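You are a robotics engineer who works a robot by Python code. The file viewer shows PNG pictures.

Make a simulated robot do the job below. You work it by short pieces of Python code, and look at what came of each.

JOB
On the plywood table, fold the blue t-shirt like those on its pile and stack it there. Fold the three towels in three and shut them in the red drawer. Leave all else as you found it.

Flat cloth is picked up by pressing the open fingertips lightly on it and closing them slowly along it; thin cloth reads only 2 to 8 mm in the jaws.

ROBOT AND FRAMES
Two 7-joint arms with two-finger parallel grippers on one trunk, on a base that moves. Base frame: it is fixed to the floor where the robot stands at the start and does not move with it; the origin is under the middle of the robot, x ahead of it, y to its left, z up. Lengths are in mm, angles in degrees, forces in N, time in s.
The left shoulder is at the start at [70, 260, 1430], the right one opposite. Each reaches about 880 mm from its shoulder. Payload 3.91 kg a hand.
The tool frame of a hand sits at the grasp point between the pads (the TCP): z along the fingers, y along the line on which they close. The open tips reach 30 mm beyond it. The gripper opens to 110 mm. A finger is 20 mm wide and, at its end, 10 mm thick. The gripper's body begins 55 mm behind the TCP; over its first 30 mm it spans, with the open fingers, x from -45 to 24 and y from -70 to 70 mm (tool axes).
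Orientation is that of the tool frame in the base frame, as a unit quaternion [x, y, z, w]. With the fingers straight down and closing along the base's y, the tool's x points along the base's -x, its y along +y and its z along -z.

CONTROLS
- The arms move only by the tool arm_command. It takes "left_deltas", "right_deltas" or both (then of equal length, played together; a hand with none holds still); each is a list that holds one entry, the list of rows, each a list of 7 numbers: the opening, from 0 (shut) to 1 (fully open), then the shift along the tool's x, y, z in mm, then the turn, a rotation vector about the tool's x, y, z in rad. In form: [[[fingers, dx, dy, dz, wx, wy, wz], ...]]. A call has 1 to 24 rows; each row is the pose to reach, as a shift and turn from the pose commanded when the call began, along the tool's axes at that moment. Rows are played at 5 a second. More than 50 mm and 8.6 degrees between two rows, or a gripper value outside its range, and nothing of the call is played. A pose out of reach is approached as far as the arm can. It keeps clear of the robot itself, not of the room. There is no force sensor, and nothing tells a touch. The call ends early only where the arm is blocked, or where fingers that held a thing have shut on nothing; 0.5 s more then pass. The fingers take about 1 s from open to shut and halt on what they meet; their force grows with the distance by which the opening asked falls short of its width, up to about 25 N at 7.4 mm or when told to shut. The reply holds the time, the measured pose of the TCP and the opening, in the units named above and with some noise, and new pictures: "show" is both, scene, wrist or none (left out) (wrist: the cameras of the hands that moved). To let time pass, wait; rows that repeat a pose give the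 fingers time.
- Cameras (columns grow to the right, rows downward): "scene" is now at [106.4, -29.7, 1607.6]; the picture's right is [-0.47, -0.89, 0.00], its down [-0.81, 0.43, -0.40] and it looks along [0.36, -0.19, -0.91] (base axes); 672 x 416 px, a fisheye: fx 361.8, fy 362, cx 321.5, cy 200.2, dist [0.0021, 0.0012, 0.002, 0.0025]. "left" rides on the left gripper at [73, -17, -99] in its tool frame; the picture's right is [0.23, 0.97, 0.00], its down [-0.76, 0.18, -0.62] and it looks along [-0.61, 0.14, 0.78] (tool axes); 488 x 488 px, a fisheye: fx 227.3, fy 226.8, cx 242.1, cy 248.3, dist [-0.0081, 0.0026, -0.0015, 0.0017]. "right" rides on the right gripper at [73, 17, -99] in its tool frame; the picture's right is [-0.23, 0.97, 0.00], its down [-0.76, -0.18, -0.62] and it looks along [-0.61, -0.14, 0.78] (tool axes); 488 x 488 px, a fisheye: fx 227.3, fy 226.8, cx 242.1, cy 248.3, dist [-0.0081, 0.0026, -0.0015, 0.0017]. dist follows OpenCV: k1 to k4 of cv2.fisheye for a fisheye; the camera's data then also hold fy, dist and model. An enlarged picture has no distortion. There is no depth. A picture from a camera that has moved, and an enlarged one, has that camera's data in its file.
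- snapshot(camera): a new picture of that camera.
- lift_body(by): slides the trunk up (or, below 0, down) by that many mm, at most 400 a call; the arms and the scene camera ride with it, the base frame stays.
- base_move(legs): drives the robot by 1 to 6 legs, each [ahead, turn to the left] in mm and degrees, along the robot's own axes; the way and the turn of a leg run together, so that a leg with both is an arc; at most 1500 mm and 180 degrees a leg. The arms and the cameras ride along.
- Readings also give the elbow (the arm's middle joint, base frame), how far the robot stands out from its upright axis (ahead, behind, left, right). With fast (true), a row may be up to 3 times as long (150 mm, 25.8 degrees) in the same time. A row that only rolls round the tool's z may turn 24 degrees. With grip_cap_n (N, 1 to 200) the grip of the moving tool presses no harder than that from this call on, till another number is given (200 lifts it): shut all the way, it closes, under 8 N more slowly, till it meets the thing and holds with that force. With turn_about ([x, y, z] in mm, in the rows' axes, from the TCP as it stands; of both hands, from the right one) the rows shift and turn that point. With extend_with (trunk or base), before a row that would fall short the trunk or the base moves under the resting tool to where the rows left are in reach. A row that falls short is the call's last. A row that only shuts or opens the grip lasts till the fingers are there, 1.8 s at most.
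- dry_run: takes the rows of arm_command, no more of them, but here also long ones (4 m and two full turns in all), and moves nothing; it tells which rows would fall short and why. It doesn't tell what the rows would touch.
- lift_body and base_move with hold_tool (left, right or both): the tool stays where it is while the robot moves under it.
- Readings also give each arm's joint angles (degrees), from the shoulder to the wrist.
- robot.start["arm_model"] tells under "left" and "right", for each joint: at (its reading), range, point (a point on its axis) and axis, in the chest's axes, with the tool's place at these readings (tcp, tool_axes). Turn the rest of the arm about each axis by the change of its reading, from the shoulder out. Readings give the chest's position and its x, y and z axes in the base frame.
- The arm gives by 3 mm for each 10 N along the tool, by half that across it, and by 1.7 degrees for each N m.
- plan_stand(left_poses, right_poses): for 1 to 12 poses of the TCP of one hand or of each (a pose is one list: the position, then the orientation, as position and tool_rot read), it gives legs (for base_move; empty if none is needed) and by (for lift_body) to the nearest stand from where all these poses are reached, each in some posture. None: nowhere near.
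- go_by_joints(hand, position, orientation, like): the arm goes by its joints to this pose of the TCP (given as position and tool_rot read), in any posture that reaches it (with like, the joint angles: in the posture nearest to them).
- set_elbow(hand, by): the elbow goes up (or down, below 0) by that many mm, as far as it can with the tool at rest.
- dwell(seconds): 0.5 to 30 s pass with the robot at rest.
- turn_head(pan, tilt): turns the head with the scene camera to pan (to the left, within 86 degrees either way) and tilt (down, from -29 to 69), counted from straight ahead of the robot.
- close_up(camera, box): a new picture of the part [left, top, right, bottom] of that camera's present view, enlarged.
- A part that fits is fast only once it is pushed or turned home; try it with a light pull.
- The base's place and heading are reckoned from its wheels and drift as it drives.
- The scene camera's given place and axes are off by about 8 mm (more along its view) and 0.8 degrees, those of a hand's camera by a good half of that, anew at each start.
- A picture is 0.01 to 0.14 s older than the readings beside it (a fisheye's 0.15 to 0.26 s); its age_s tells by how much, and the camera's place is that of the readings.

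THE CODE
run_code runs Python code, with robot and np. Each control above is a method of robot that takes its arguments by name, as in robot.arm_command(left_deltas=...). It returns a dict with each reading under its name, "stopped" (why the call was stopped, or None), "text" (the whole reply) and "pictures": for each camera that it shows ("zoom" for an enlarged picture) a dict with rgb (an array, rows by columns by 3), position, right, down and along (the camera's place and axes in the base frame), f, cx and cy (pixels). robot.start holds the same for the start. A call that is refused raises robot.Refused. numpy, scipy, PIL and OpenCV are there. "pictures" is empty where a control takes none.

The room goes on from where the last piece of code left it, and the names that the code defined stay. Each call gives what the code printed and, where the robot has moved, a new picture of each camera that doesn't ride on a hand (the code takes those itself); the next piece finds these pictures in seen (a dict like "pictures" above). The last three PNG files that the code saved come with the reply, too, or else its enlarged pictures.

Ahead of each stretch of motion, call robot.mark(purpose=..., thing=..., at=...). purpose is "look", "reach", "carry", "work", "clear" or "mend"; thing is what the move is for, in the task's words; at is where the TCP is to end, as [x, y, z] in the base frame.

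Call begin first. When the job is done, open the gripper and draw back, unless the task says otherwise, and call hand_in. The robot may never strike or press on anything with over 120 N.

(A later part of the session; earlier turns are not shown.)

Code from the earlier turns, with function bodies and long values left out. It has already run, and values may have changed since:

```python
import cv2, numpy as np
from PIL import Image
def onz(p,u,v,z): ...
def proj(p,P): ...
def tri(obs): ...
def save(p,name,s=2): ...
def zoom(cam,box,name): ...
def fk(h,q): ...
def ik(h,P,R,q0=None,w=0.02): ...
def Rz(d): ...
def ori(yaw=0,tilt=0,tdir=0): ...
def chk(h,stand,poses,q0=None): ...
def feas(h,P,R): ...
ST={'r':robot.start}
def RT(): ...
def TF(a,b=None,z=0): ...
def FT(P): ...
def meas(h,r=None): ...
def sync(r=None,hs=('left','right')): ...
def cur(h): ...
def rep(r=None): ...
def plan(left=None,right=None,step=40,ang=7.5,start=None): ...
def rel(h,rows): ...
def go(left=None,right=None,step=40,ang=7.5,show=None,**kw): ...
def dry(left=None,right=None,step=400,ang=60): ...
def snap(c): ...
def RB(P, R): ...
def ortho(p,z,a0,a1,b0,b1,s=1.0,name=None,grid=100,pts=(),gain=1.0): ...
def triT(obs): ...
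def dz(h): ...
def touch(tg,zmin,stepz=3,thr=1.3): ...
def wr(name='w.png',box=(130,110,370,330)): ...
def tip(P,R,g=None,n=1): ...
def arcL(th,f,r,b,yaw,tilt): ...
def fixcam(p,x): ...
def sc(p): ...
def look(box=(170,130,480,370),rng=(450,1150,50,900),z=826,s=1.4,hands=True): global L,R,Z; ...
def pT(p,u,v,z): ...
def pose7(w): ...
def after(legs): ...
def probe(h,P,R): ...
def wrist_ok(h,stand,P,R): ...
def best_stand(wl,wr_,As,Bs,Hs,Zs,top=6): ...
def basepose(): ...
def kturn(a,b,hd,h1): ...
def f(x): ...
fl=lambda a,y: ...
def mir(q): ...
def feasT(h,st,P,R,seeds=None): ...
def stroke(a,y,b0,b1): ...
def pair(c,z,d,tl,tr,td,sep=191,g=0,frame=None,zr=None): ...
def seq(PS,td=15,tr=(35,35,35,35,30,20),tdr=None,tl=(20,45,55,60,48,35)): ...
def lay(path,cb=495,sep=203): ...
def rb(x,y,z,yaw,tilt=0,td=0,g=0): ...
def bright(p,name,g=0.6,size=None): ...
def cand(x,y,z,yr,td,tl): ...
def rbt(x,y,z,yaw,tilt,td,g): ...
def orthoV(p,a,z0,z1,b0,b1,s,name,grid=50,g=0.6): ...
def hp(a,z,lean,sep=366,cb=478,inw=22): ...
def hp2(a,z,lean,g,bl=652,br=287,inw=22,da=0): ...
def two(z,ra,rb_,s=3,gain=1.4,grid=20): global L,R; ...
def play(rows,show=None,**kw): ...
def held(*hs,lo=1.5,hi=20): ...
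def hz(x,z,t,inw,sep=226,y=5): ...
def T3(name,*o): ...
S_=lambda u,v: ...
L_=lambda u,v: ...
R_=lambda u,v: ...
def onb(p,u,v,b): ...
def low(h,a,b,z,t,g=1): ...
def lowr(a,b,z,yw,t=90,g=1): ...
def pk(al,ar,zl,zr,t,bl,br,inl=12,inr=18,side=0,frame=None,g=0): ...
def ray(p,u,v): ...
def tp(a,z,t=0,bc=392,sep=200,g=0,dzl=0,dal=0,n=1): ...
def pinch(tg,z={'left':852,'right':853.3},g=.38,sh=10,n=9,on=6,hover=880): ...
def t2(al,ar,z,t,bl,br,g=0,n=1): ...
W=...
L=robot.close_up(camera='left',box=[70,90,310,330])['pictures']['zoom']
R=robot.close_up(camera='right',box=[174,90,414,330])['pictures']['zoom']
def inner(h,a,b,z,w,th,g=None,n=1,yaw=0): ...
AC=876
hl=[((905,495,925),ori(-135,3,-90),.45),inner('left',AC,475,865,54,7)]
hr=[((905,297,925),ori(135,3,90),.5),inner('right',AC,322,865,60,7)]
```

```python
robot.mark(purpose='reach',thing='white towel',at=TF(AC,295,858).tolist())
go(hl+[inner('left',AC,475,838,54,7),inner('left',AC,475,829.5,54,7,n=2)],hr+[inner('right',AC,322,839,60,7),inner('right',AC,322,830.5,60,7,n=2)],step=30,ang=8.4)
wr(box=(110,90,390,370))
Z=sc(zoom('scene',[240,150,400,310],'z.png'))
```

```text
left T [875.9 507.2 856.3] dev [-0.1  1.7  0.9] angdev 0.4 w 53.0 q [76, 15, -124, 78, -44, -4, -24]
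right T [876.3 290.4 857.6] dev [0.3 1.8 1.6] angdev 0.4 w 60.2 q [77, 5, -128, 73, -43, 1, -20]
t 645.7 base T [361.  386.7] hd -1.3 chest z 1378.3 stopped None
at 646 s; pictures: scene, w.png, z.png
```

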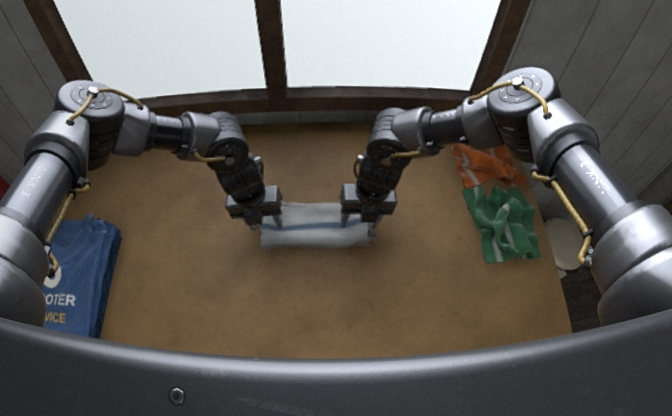

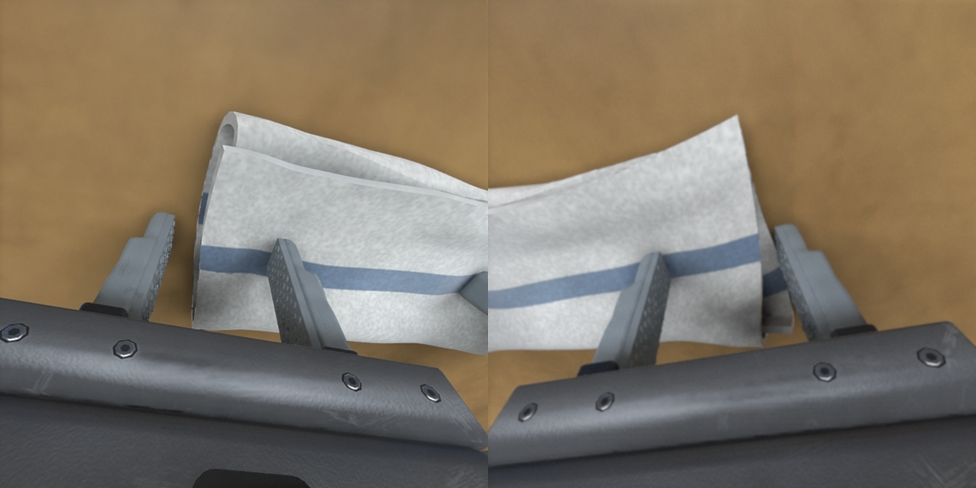

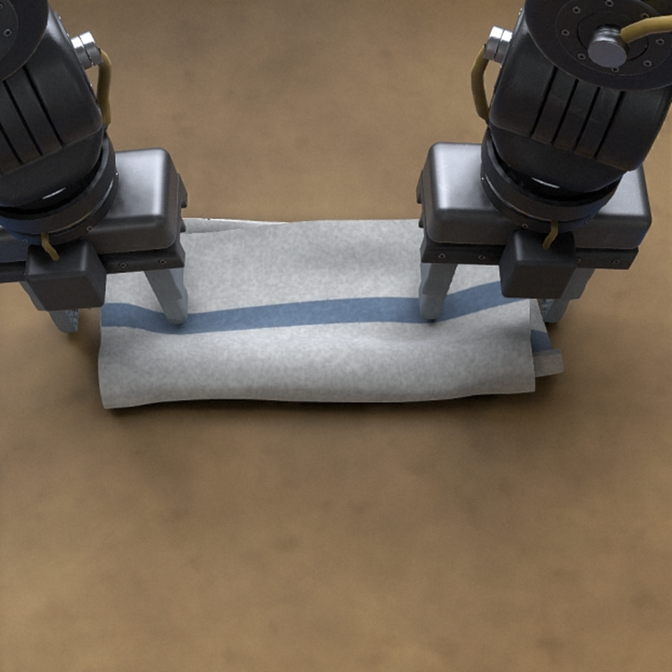

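```python
go([inner('left',AC,475,829.2,12,14,n=8),inner('left',AC,475,829.2,12,14,g=0)],[inner('right',AC,322,830.3,12,14,n=8),inner('right',AC,322,830.3,12,14,g=0)])
wr('z.png',box=(110,90,390,370))
if held('left','right',lo=4,hi=30):
    robot.mark(purpose='carry',thing='white towel',at=TF(AC,316,920).tolist())
    go([inner('left',AC-5,475,890,12,10,g=0)],[inner('right',AC-5,322,890,12,10,g=0)],step=15)
wr(box=(110,90,390,370))
Z=sc(zoom('scene',[240,130,400,290],'o.png'))
```

```text
left T [875.3 490.  857.1] dev [-0.7  1.9  1.5] angdev 0.3 w 12.7 q [74, 17, -122, 79, -39, -3, -26]
right T [875.9 310.4 858. ] dev [-0.1  1.5  1.3] angdev 0.3 w 13.7 q [76, 7, -125, 73, -38, 1, -23]
t 648.6 base T [360.9 386.7] hd -1.3 chest z 1378.1 stopped None
left T [870.9 488.4 918. ] dev [-0.1  2.3  0.4] angdev 0.4 w 12.5 q [81, 18, -119, 89, -48, -5, -19]
right T [871.2 312.5 917.6] dev [ 0.2  1.6 -0. ] angdev 0.1 w 13.0 q [83, 8, -123, 82, -46, 0, -16]
t 650.2 base T [360.9 386.7] hd -1.3 chest z 1378.1 stopped None
at 650 s; pictures: scene, z.png, w.png, o.png
```

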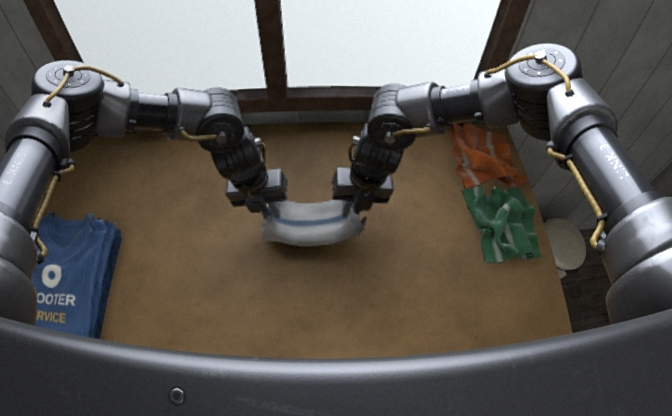

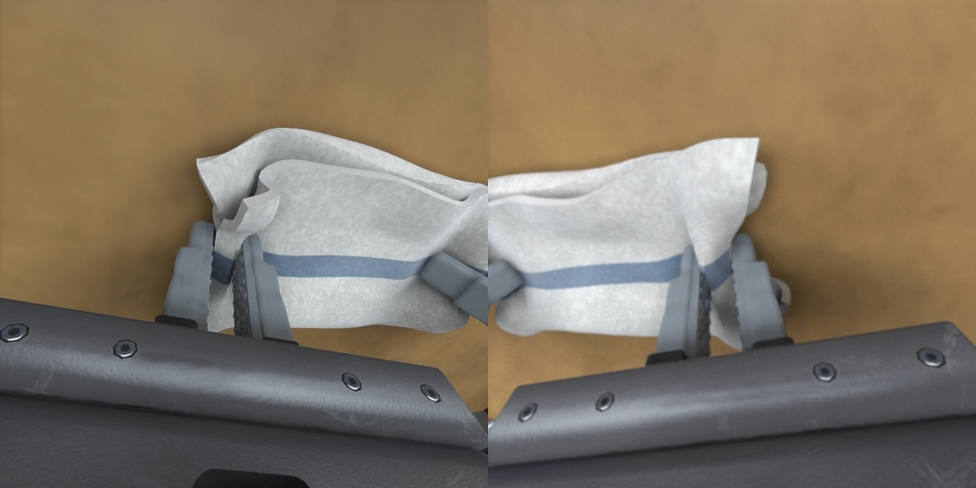

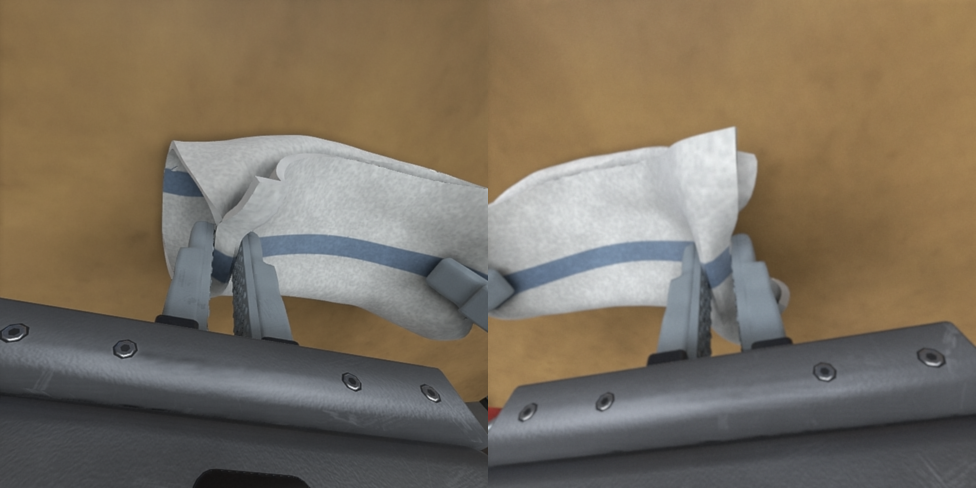

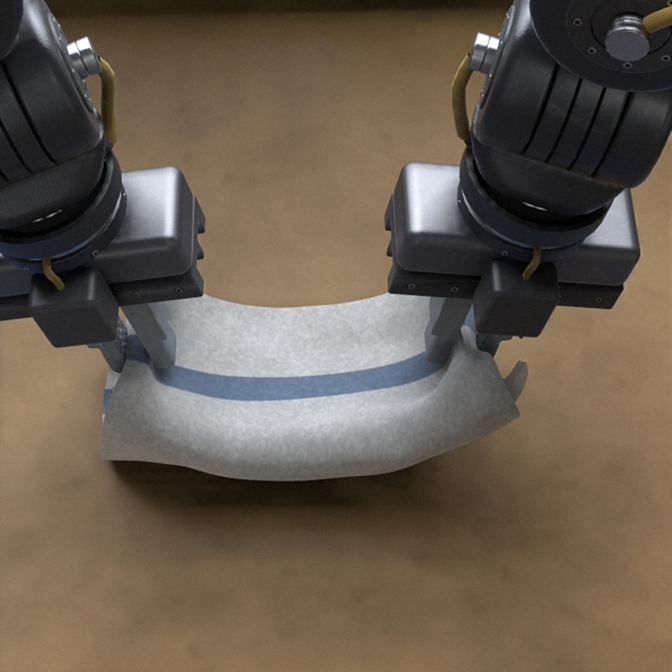

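```python
def carry(c,z,yaw,sep=153,th=8,w=12,g=0,frame=None,n=1):
    """c centre, z inner tip height, yaw of packet axis from +b; frame: stand the pose is meant for -> mapped to present base"""
    u=(Rz(yaw)@[0,1,0])[:2]*sep/2; c=np.array(c,float)
    out=[inner('left',*(c+u),z,w,th,g,n,yaw),inner('right',*(c-u),z,w,th,g,n,yaw)]
    if frame is not None:
        out=[RB(Rz(-frame[2])@(o[0]-[frame[0],frame[1],0]),Rz(-frame[2])@o[1])+(o[2],n) for o in out]
    return out
fr=(360,383,-80)
w1=carry((322,-30),965,-90,frame=fr); w2=carry((322,-30),700,-90,frame=fr)
dry([w1[0],w2[0]],[w1[1],w2[1]],step=40,ang=10)
robot.mark(purpose='carry',thing='white towel',at=TF(240,-30,720).tolist())
go([w1[0]],[w1[1]],step=20)
if held('left','right'):
    r=robot.base_move(legs=[[0,-80]]); sync(r); rep()
Z=sc(zoom('scene',[240,130,520,410],'/tmp/z1.bmp')); bright(Z,'z.png',.6)
ortho(Z,785,50,560,-200,270,1.8,'o.png',grid=50,gain=1.8)
wr(box=(70,50,430,410))
```

```text
every row is in reach
left T [775.  355.  993.6] dev [-0.4  1.6  0.4] angdev 0.1 w 12.5 q [88, 0, -113, 102, -59, -7, 0]
right T [741.6 185.6 993.7] dev [0.1 2.1 0.5] angdev 0.3 w 12.7 q [92, 30, -124, 126, -53, -19, 8]
t 652.7 base T [360.9 386.7] hd -1.3 chest z 1377.0 stopped None
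left T [416.8 -28.1 992.9] dev [0. 0. 0.] angdev 0.0 w 10.8 q [88, 0, -113, 101, -59, -7, -1]
right T [243.7 -28.9 992.9] dev [0. 0. 0.] angdev 0.0 w 11.0 q [92, 30, -124, 126, -53, -19, 8]
t 656.8 base T [360.5 384.8] hd -80.3 chest z 1377.0 stopped None
at 657 s; pictures: scene, z.png, o.png, w.png
```

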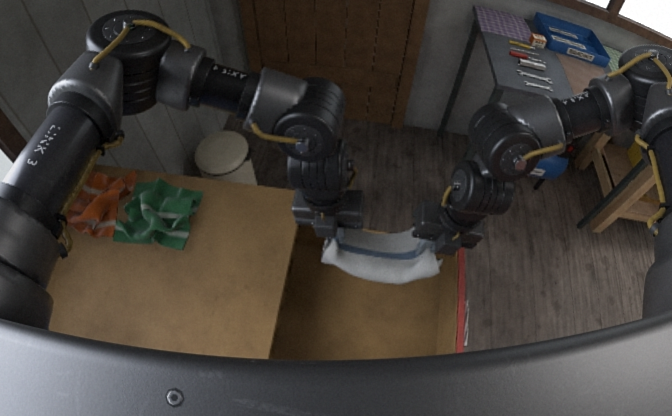

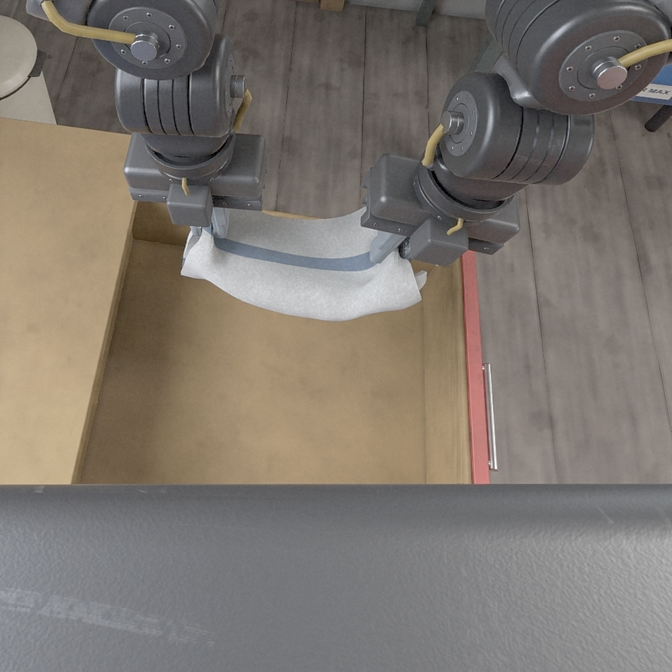

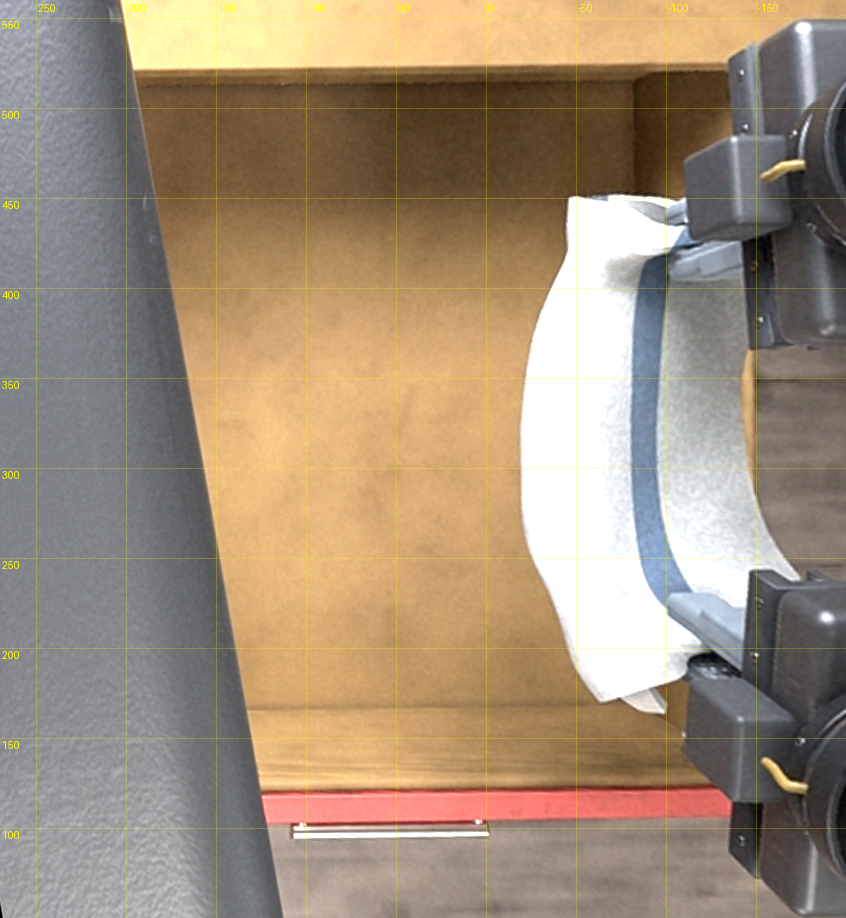

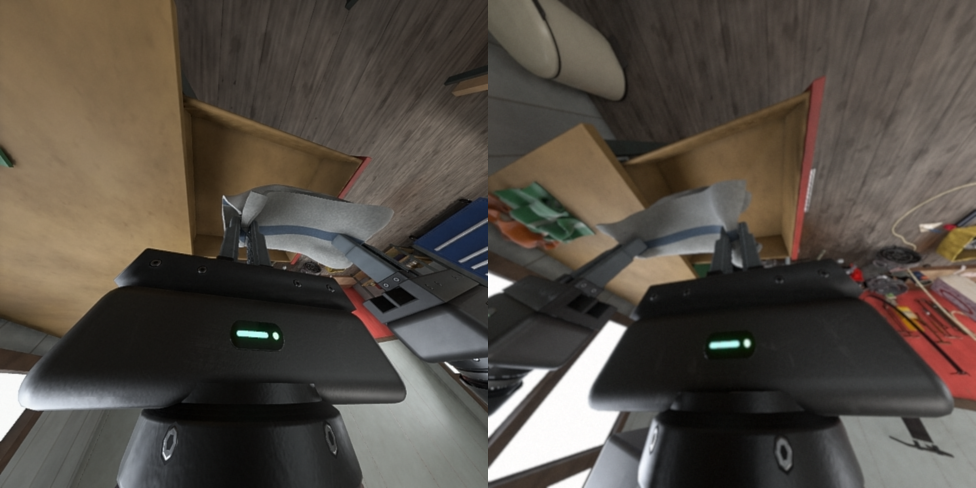

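```python
w1=carry((323,-32),800,-90,sep=155); w2=carry((323,-32),674,-90,sep=155)
robot.mark(purpose='carry',thing='white towel',at=TF(w2[1][0]).tolist())
go([w1[0],w2[0]],[w1[1],w2[1]],step=22)
wr(box=(90,70,410,390))
Z=sc(zoom('scene',[270,190,470,390],'/tmp/z1.bmp')); bright(Z,'z.png',.6)
```

```text
left T [409.8 -32.1 701.9] dev [-0.8 -0.1 -0.3] angdev 0.1 w 10.8 q [50, -12, -122, 39, -40, -4, -42]
right T [237.1 -31.2 703.7] dev [1.8 0.8 1.5] angdev 0.4 w 11.0 q [53, 22, -123, 75, -28, -18, -30]
t 660.9 base T [360.5 384.8] hd -80.2 chest z 1377.0 stopped None
at 661 s; pictures: scene, w.png, z.png
```

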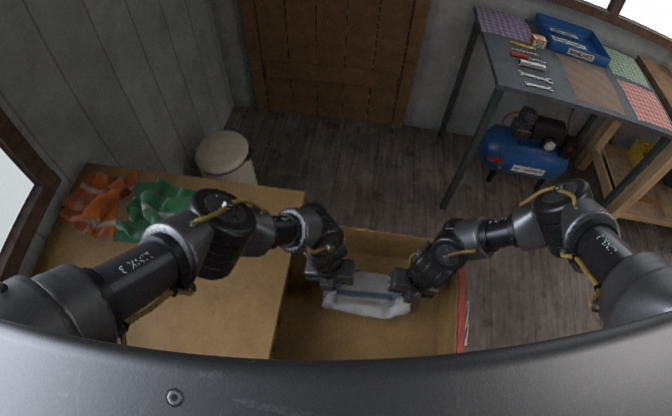

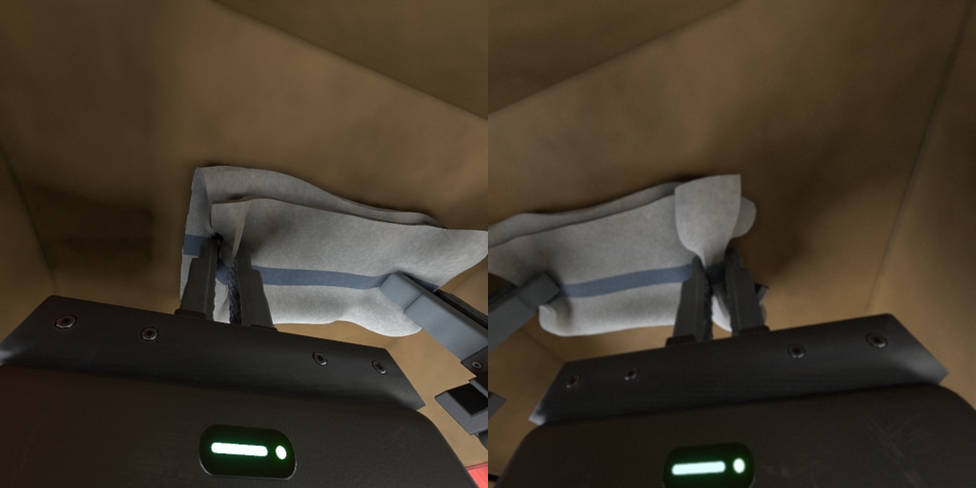

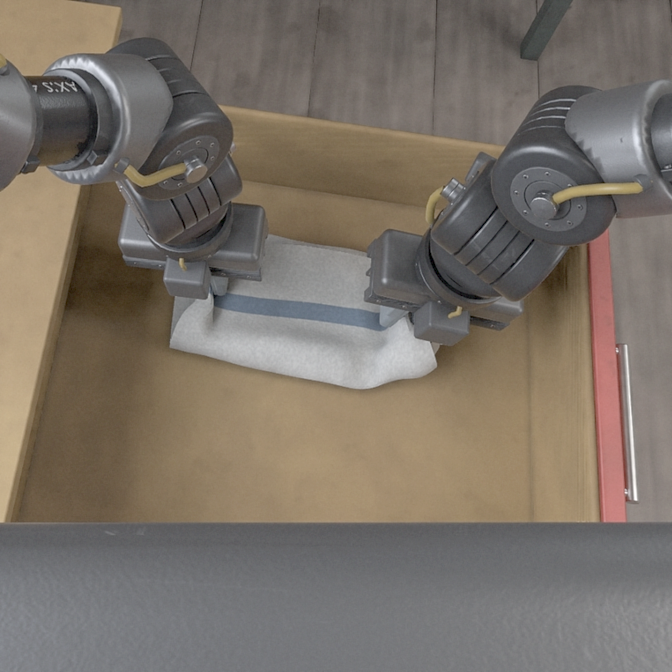

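```python
w1=carry((323,-32),679,-90,sep=155,w=50,g=None,th=4,n=5); w2=carry((323,-32),740,-90,sep=155,w=50,g=None,th=3); w3=carry((323,-25),880,-90,sep=155,w=44,g=None,th=3)
robot.mark(purpose='clear',thing='white towel',at=TF(w3[1][0]).tolist())
go([w1[0],w2[0],w3[0]],[w1[1],w2[1],w3[1]],step=30)
wr(box=(130,80,370,320))
Z=sc(zoom('scene',[280,210,460,390],'/tmp/z1.bmp')); bright(Z,'z.png',.6)
ortho(Z,665,150,500,-160,120,2.5,'o.png',grid=50,gain=1.5)
```

```text
left T [423.6 -25.5 908.3] dev [-0.5 -0.5 -0.2] angdev 0.4 w 43.9 q [71, -1, -107, 88, -69, -18, -12]
right T [222.1 -25.2 908.8] dev [ 0.2 -0.2  0.3] angdev 0.3 w 43.7 q [76, 32, -118, 115, -58, -26, -1]
t 664.0 base T [360.5 384.8] hd -80.2 chest z 1376.9 stopped None
at 664 s; pictures: scene, w.png, z.png, o.png
```

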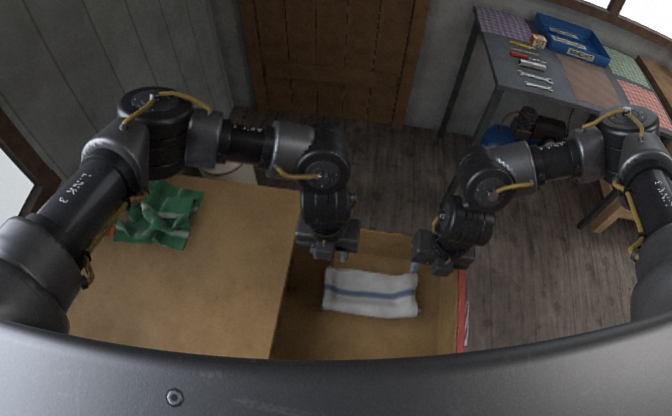

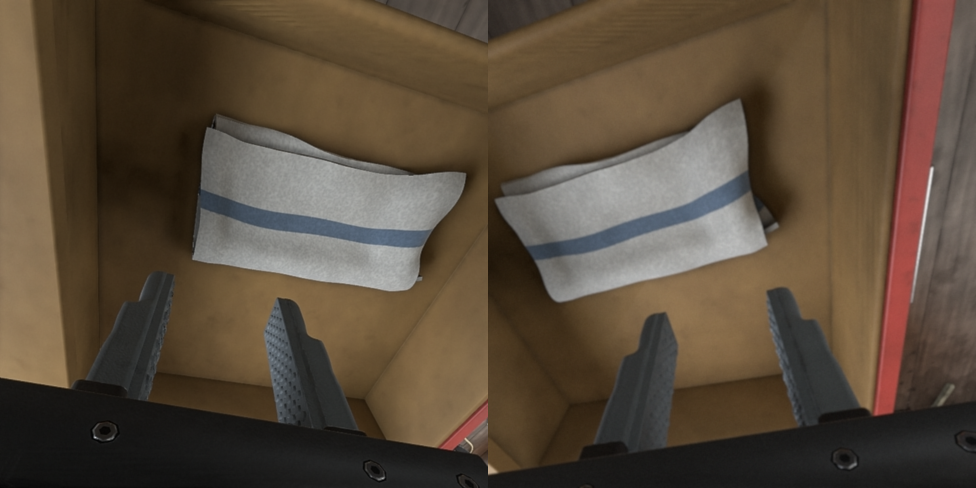

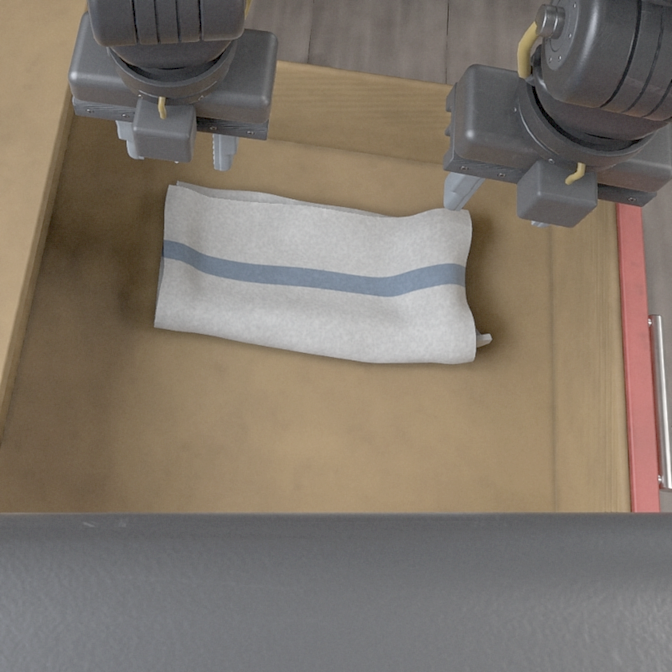

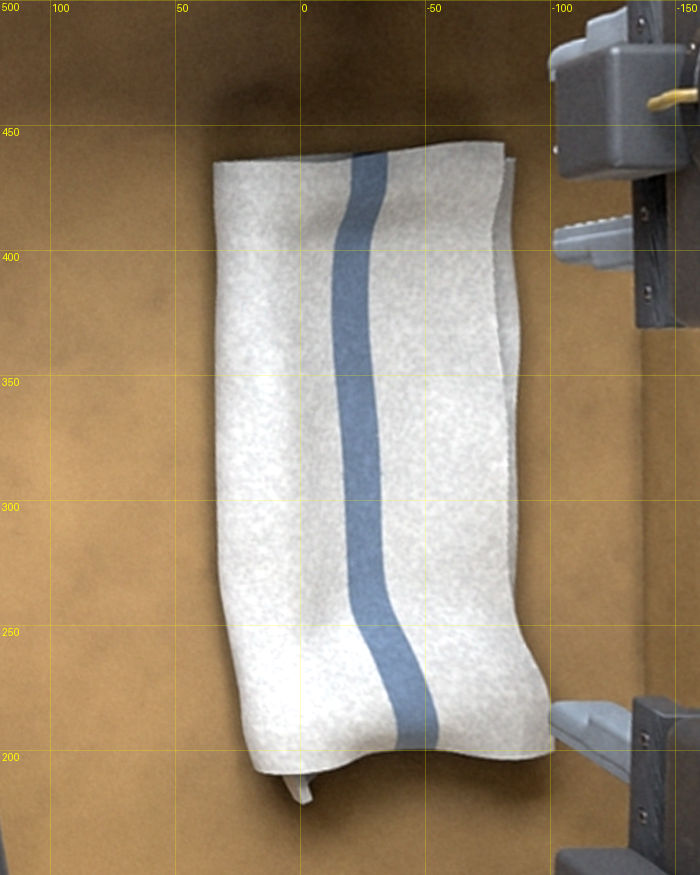

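```python
L=robot.close_up(camera='left',box=[130,80,370,320])['pictures']['zoom']; R=robot.close_up(camera='right',box=[130,80,370,320])['pictures']['zoom']
T3('stripe front',(Z,465,276),(R,262,185),(L,428,238)); T3('corner far front',(Z,469,210),(R,252,100),(L,465,173)); T3('stripe back',(Z,163,249),(L,200,199),(R,43,252))
T3('corner near front',(Z,475,360),(R,278,245)); T3('corner near back',(Z,155,327),(L,196,259))
T3('floor far-front corner',(sc(zoom('scene',[280,210,460,390],'/tmp/z1.bmp')),553,175),(R,340,-10))
R2=robot.close_up(camera='right',box=[200,115,310,225])['pictures']['zoom']; bright(R2,'w.png',.6,976)
Z2=sc(zoom('scene',[380,255,445,320],'/tmp/z1.bmp')); bright(Z2,'z.png',.6)
```

```text
stripe front [201.2 -38.9 685.4] [3.  4.8 3. ]
corner far front [198.5 -97.7 676.1] [2.3 3.3 3.1]
stripe back [435.4 -22.9 679.2] [2.  3.4 2.3]
corner near front [192.5  22.  682.1] [1.4 1.4]
corner near back [429.9  35.5 670.5] [3.6 3.6]
floor far-front corner [ 131.6 -139.1  675.5] [2.6 2.6]
at 664 s; pictures: w.png, z.png
```

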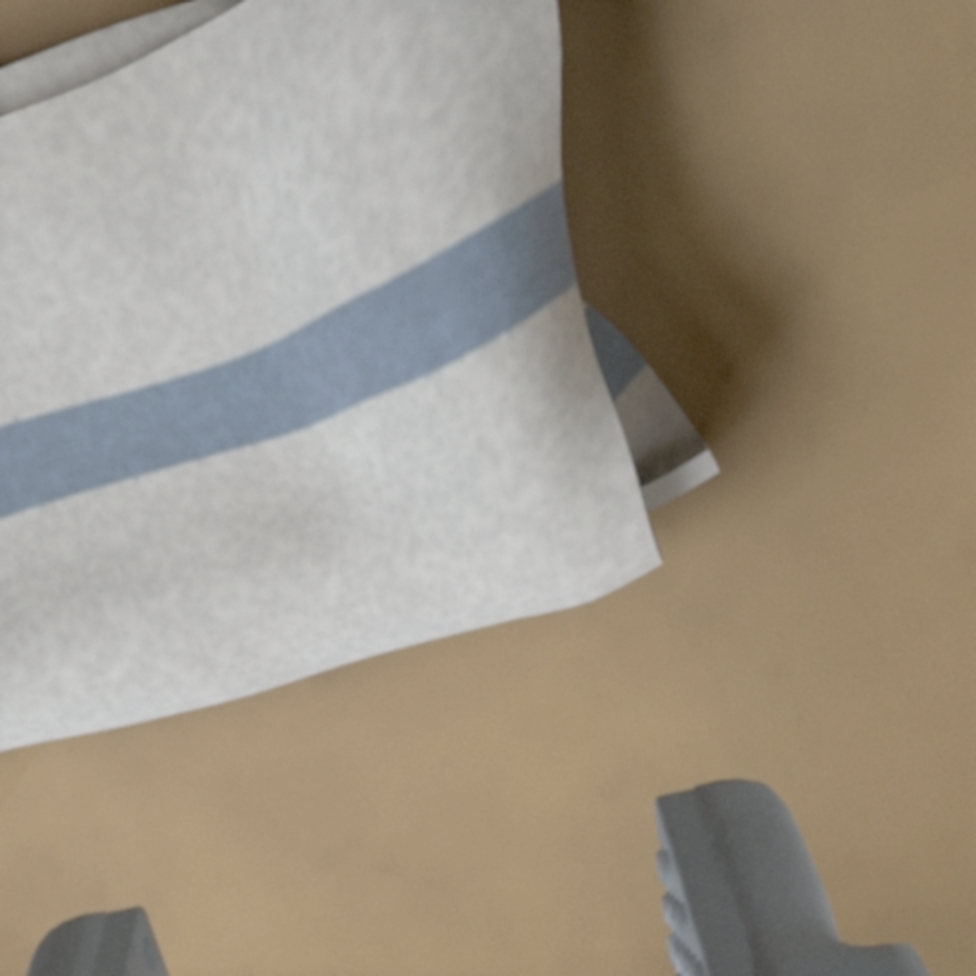

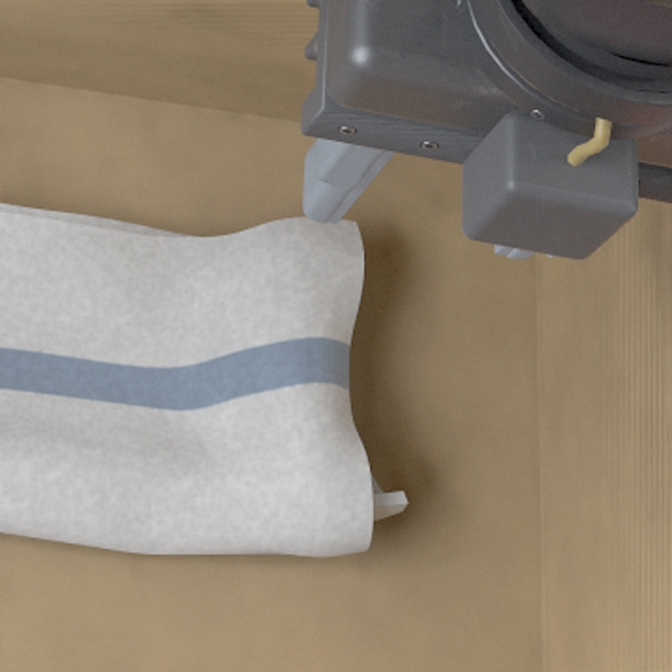

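```python
def formap(w,frame):
    return RB(Rz(-frame[2])@(np.array(w[0],float)-[frame[0],frame[1],0]),Rz(-frame[2])@w[1])+tuple(w[2:])
fr=(360,385,-48)
l=formap(((945,0,1075),ori(-176,8,0),.36),fr); r_=formap(((790,-12,1075),ori(2,0,0),.38),fr)
print(l[0],r_[0])
dry([l],[r_],step=60,ang=12)
robot.mark(purpose='reach',thing='green towel',at=TF(790,-12,945).tolist())
go([l],[r_],step=40,ang=8.4)
if ST['ok']:
    r=robot.base_move(legs=[[0,33]]); sync(r)
    r=robot.lift_body(by=-130); sync(r); rep()
two(825,(900,1040,-90,80),(720,860,-90,80),s=4,gain=1.5,grid=10)
Image.fromarray(np.hstack([L['rgb'],R['rgb']])).resize((1464,732),Image.LANCZOS).save('w.png')
Z=sc(zoom('scene',[200,70,350,220],'/tmp/z1.bmp')); bright(Z,'z.png',.7,1008)
```

```text
[ 650.4 -252.7 1075. ] [ 512.8 -180.3 1075. ]
every row is in reach
left T [ 649.  -252.5 1075.2] dev [-1.3  0.3  0.2] angdev 0.2 w 41.0 q [94, 4, -117, 49, -73, 13, 9]
right T [ 512.6 -180.4 1075.6] dev [-0.2 -0.1  0.6] angdev 0.1 w 43.7 q [94, -17, -113, 48, -75, 18, 106]
t 667.7 base T [360.5 384.8] hd -80.2 chest z 1377.2 stopped None
left T [945.6   1.9 945.9] dev [0. 0. 0.] angdev 0.0 w 41.0 q [95, 4, -118, 50, -72, 13, 9]
right T [791.5 -11.7 945.6] dev [0. 0. 0.] angdev 0.0 w 43.7 q [94, -17, -112, 47, -75, 18, 106]
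t 672.1 base T [362.  383.5] hd -47.7 chest z 1248.0 stopped None
at 672 s; pictures: scene, o.png, w.png, z.png
```

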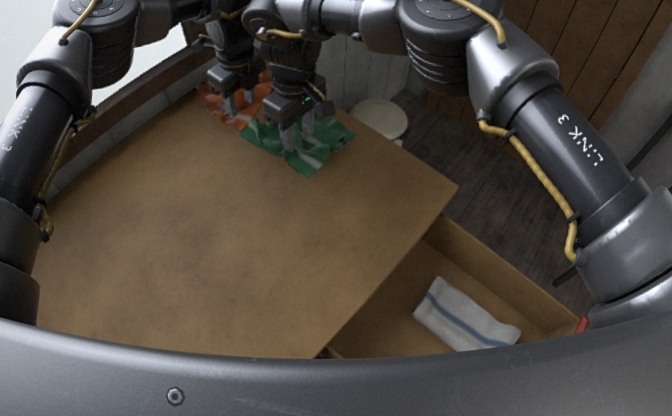

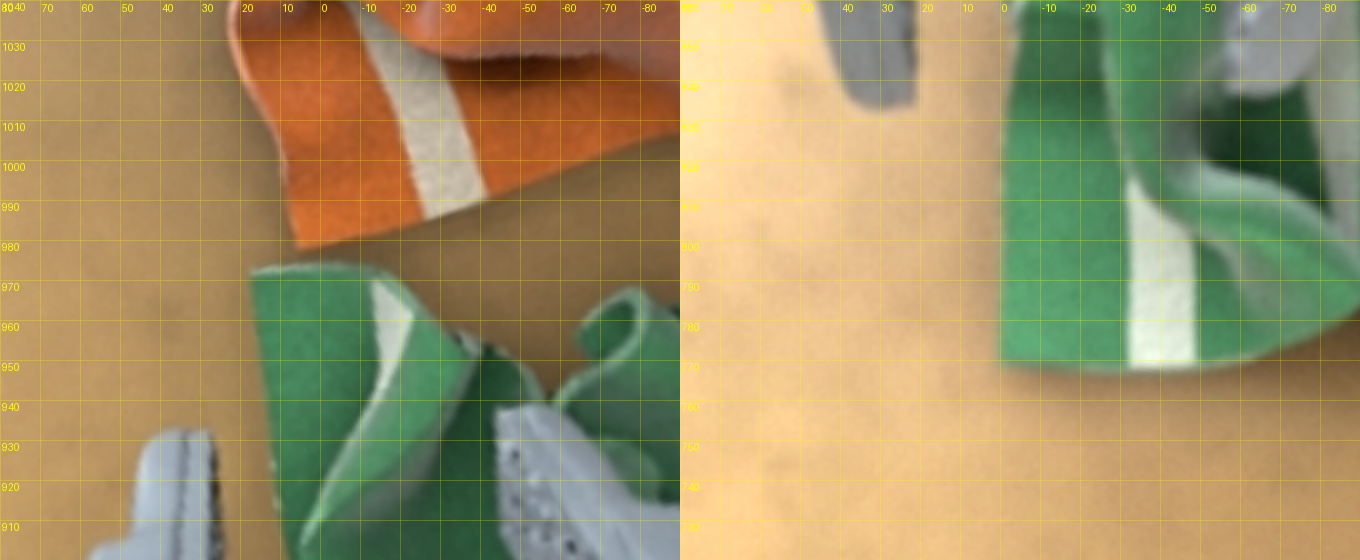

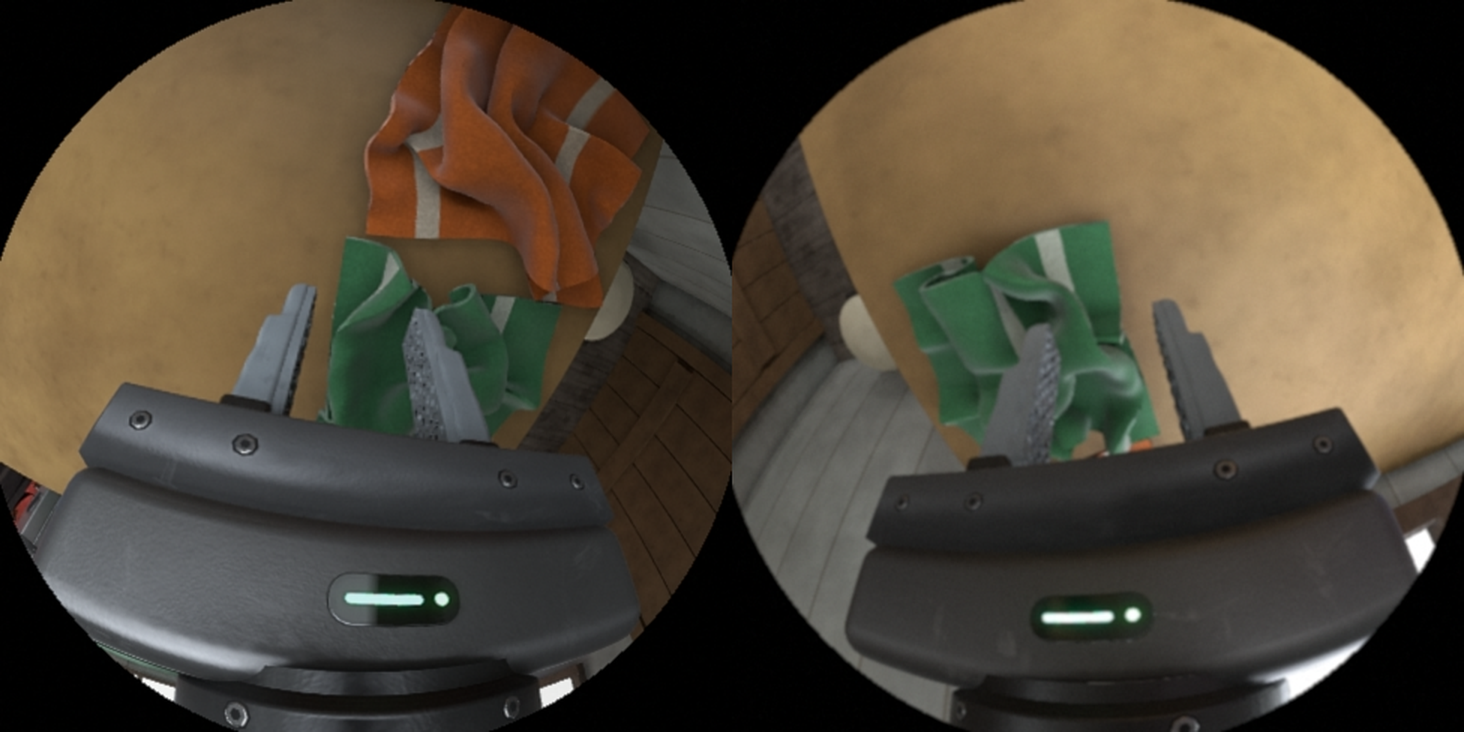

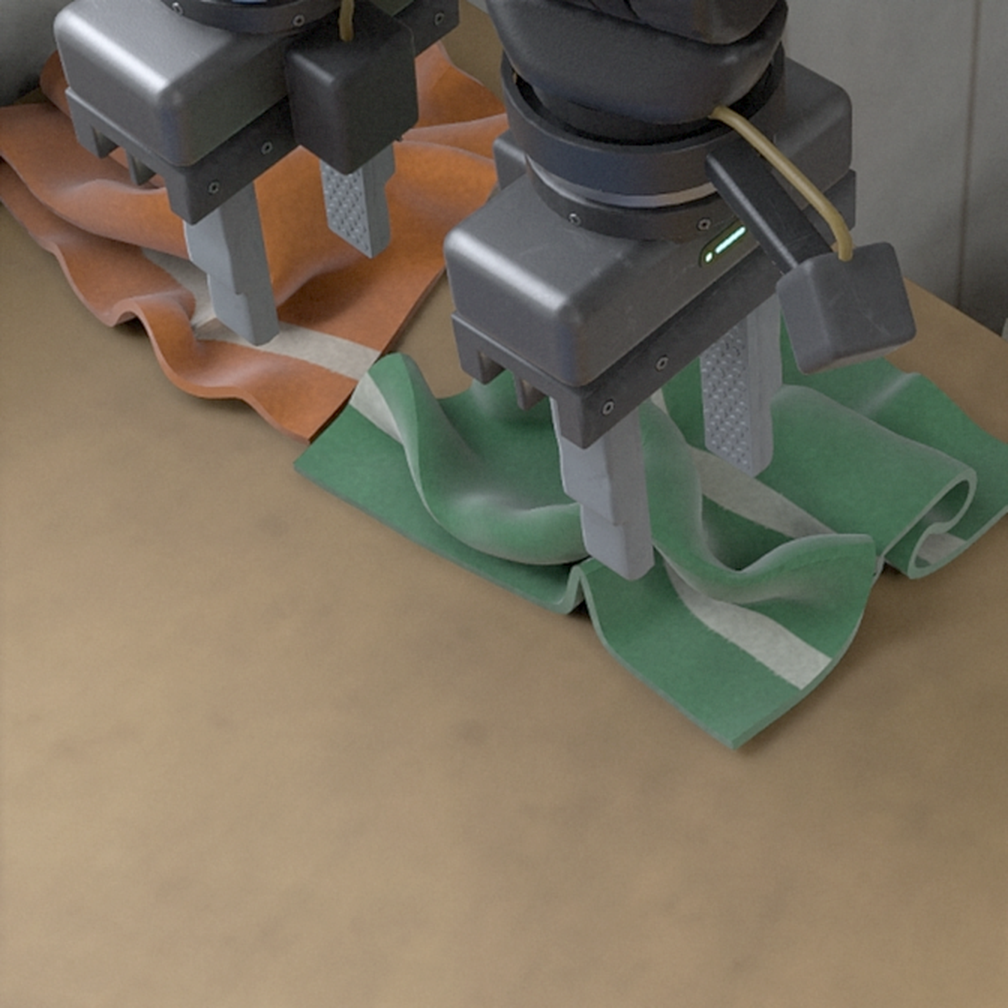

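```python
Rl=ori(-174,3,0); Rr=ori(1)
cR=np.array([783,-5.5-20.])
wl=[tip((957,1,860),Rl,.165),tip((957,1,830),Rl,.165),tip((957,1,822.6),Rl,.165,2),tip((955,29,822.6),Rl,.165,4),tip((955,24,850),Rl,.36)]
wr_=[tip((786,-20,885),Rr,.365),tip((785,-22,875),Rr,.365),tip((784,-23,870),Rr,.365),tip((*cR,860),Rr,.365),tip((*cR,850),Rr,.365)]
robot.mark(purpose='reach',thing='green towel',at=TF(955,20,853).tolist())
go(wl,wr_,step=25)
two(825,(900,1040,-70,100),(720,860,-90,80),s=4,gain=1.5,grid=10)
wr(box=(130,90,370,330))
```

```text
left T [954.   23.4 879.4] dev [ 0.5 -0.6 -0.6] angdev 0.2 w 39.1 q [87, 7, -116, 46, -69, 13, 6]
right T [783.1 -25.9 879.4] dev [ 0.1 -0.4 -0.6] angdev 0.4 w 40.8 q [87, -16, -118, 44, -69, 17, 106]
t 675.2 base T [362.  383.5] hd -47.7 chest z 1247.2 stopped None
at 675 s; pictures: scene, o.png, w.png
```

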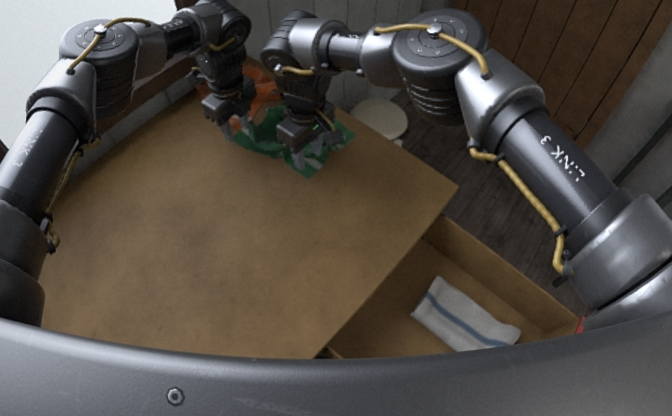

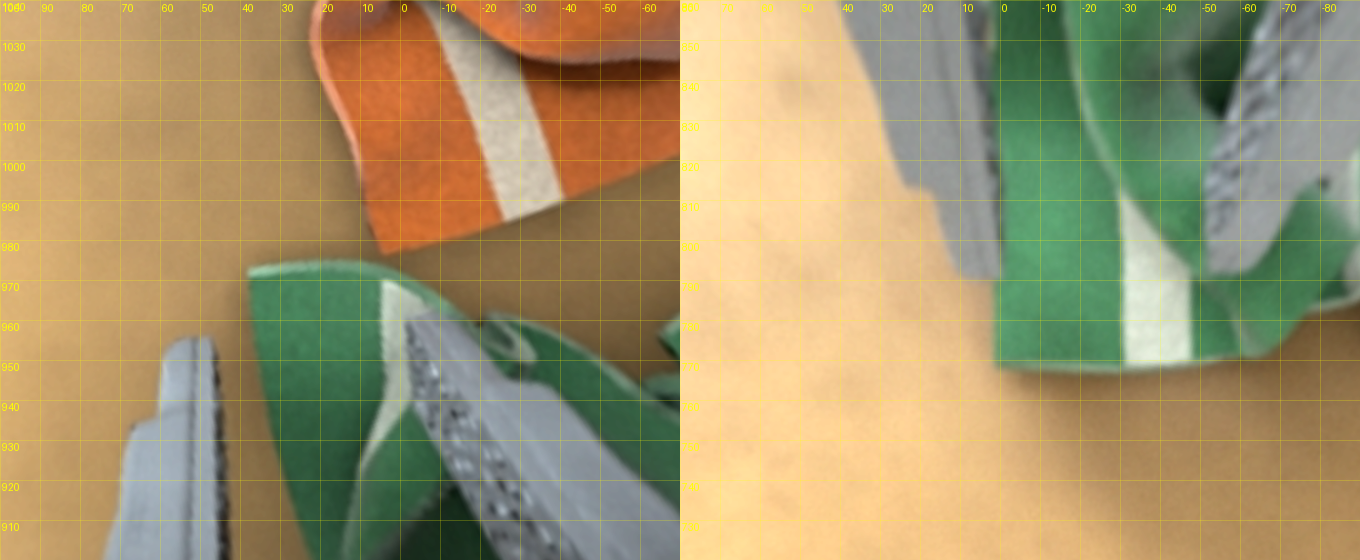

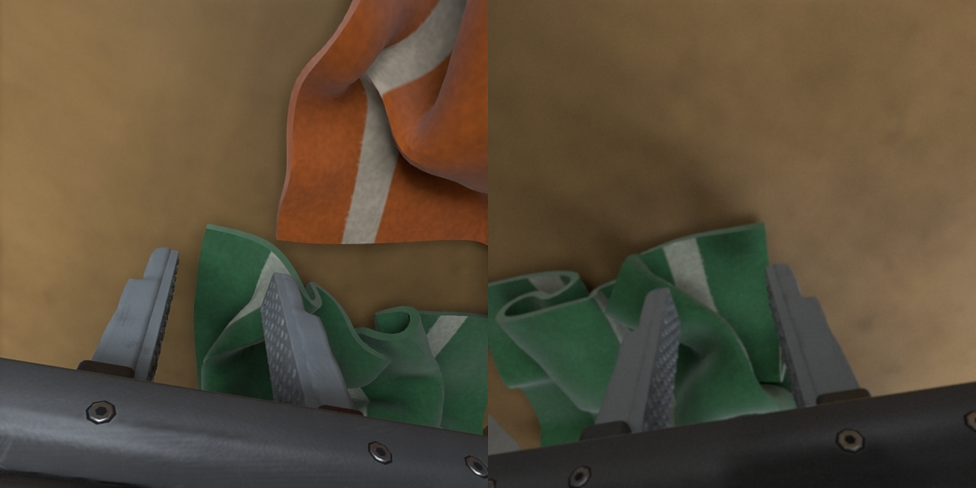

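```python
Rl=ori(-175,3,0); Rr=ori(0); g=.33
cL=np.array([959,37.5-5-18.]); cR=np.array([781,1.5-5-18.])
wl=[tip((958,cL[1]+15,838),Rl,g),tip((*(cL+[0,3]),828),Rl,g,2),tip((*cL,822.3),Rl,g,2)]
wr_=[tip((780,cR[1]+12,838),Rr,g),tip((*(cR+[0,2]),829),Rr,g,2),tip((*cR,823.3),Rr,g,2)]
robot.mark(purpose='reach',thing='green towel',at=TF(*cR,853).tolist())
go(wl,wr_,step=20)
wr(box=(150,110,350,310))
two(825,(900,1040,-70,100),(720,860,-90,80),s=4,gain=1.5,grid=10)
```

```text
left T [957.4  14.6 853.5] dev [0.  0.1 1.2] angdev 0.2 w 36.0 q [84, 2, -120, 34, -66, 18, 1]
right T [781.1 -20.1 857.2] dev [0.1 1.4 3.9] angdev 0.6 w 36.2 q [84, -17, -118, 42, -67, 15, 106]
t 676.8 base T [362.  383.6] hd -47.7 chest z 1247.4 stopped None
at 677 s; pictures: scene, w.png, o.png
```

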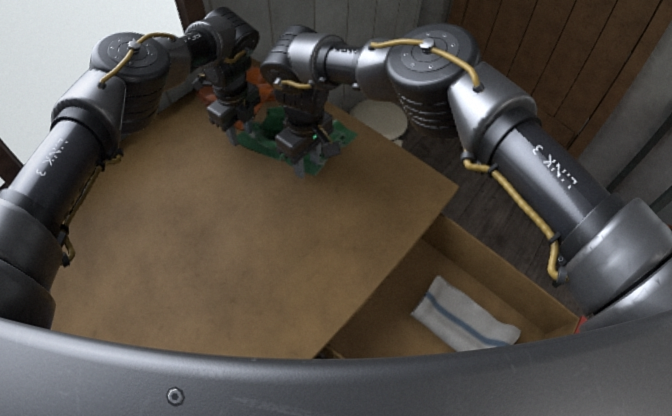

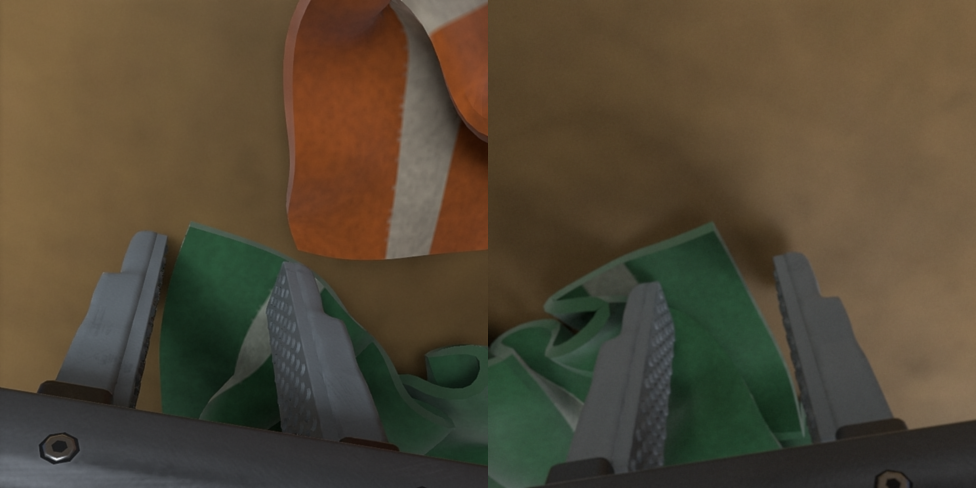

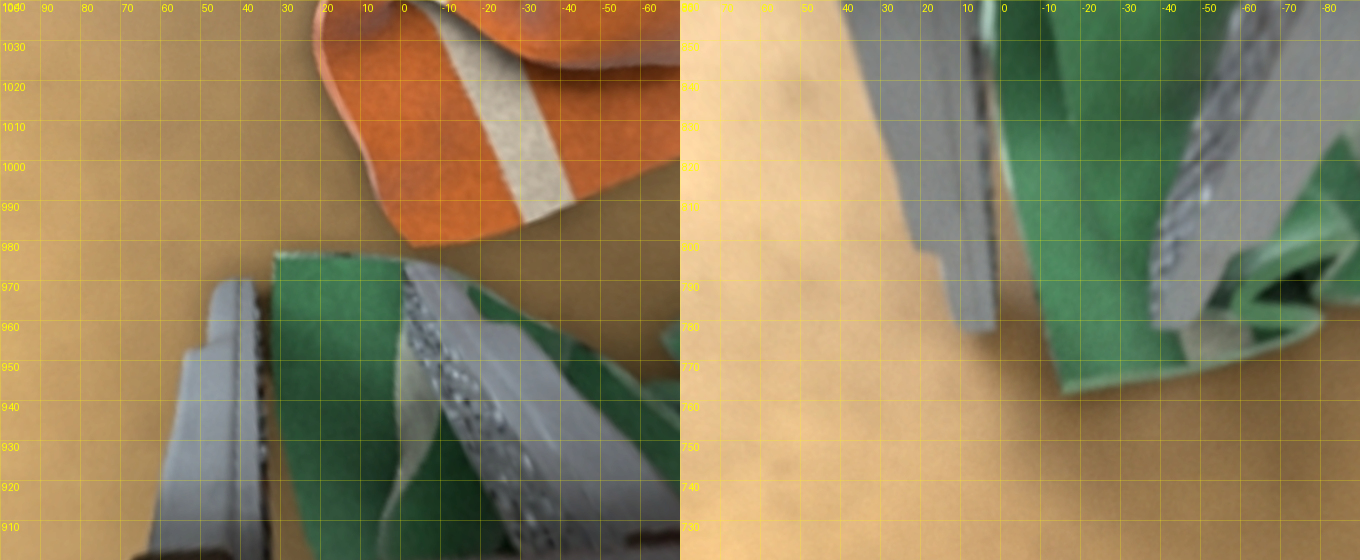

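```python
def inn(p,z,w,th,yaw,out,g=None,n=1,R0=None):
    """pose from inner fingertip p; 'out' = direction (deg) from inner to outer finger; th lean with tips inward"""
    Rr=ori(0,th,out+180)@ori(0).T@(ori(yaw) if R0 is None else R0); o=np.array([np.cos(np.radians(out)),np.sin(np.radians(out)),0]); uo=Rr[:,1]*np.sign(Rr[:,1]@o)
    return tip(np.array([*p,z])+uo*(w/2)+[0,0,5*uo[2]],Rr,w/110 if g is None else g,n)
pl=(959.5,-3.4)
go([inn(pl,822.6,36,3,-175,95,R0=Rl),inn(pl,822.6,4,8,-175,95,n=8,R0=Rl),inn(pl,822.6,4,8,-175,95,g=0,R0=Rl)],[tip((781,-21,836),Rr,g),tip((778,-21,855),Rr,g),(None,None,None)])
wr(box=(150,110,350,310))
two(825,(900,1040,-70,100),(720,860,-90,80),s=4,gain=1.5,grid=10)
```

```text
left T [957.4   2.2 852.6] dev [ 0.  -0.5  1.4] angdev 0.1 w 4.6 q [84, 10, -113, 47, -60, 8, 5]
right T [777.6 -21.2 884.6] dev [-0.4 -0.2 -0.4] angdev 0.3 w 36.7 q [88, -15, -115, 48, -70, 14, 108]
t 679.6 base T [362.  383.5] hd -47.7 chest z 1247.2 stopped None
at 680 s; pictures: scene, w.png, o.png
```

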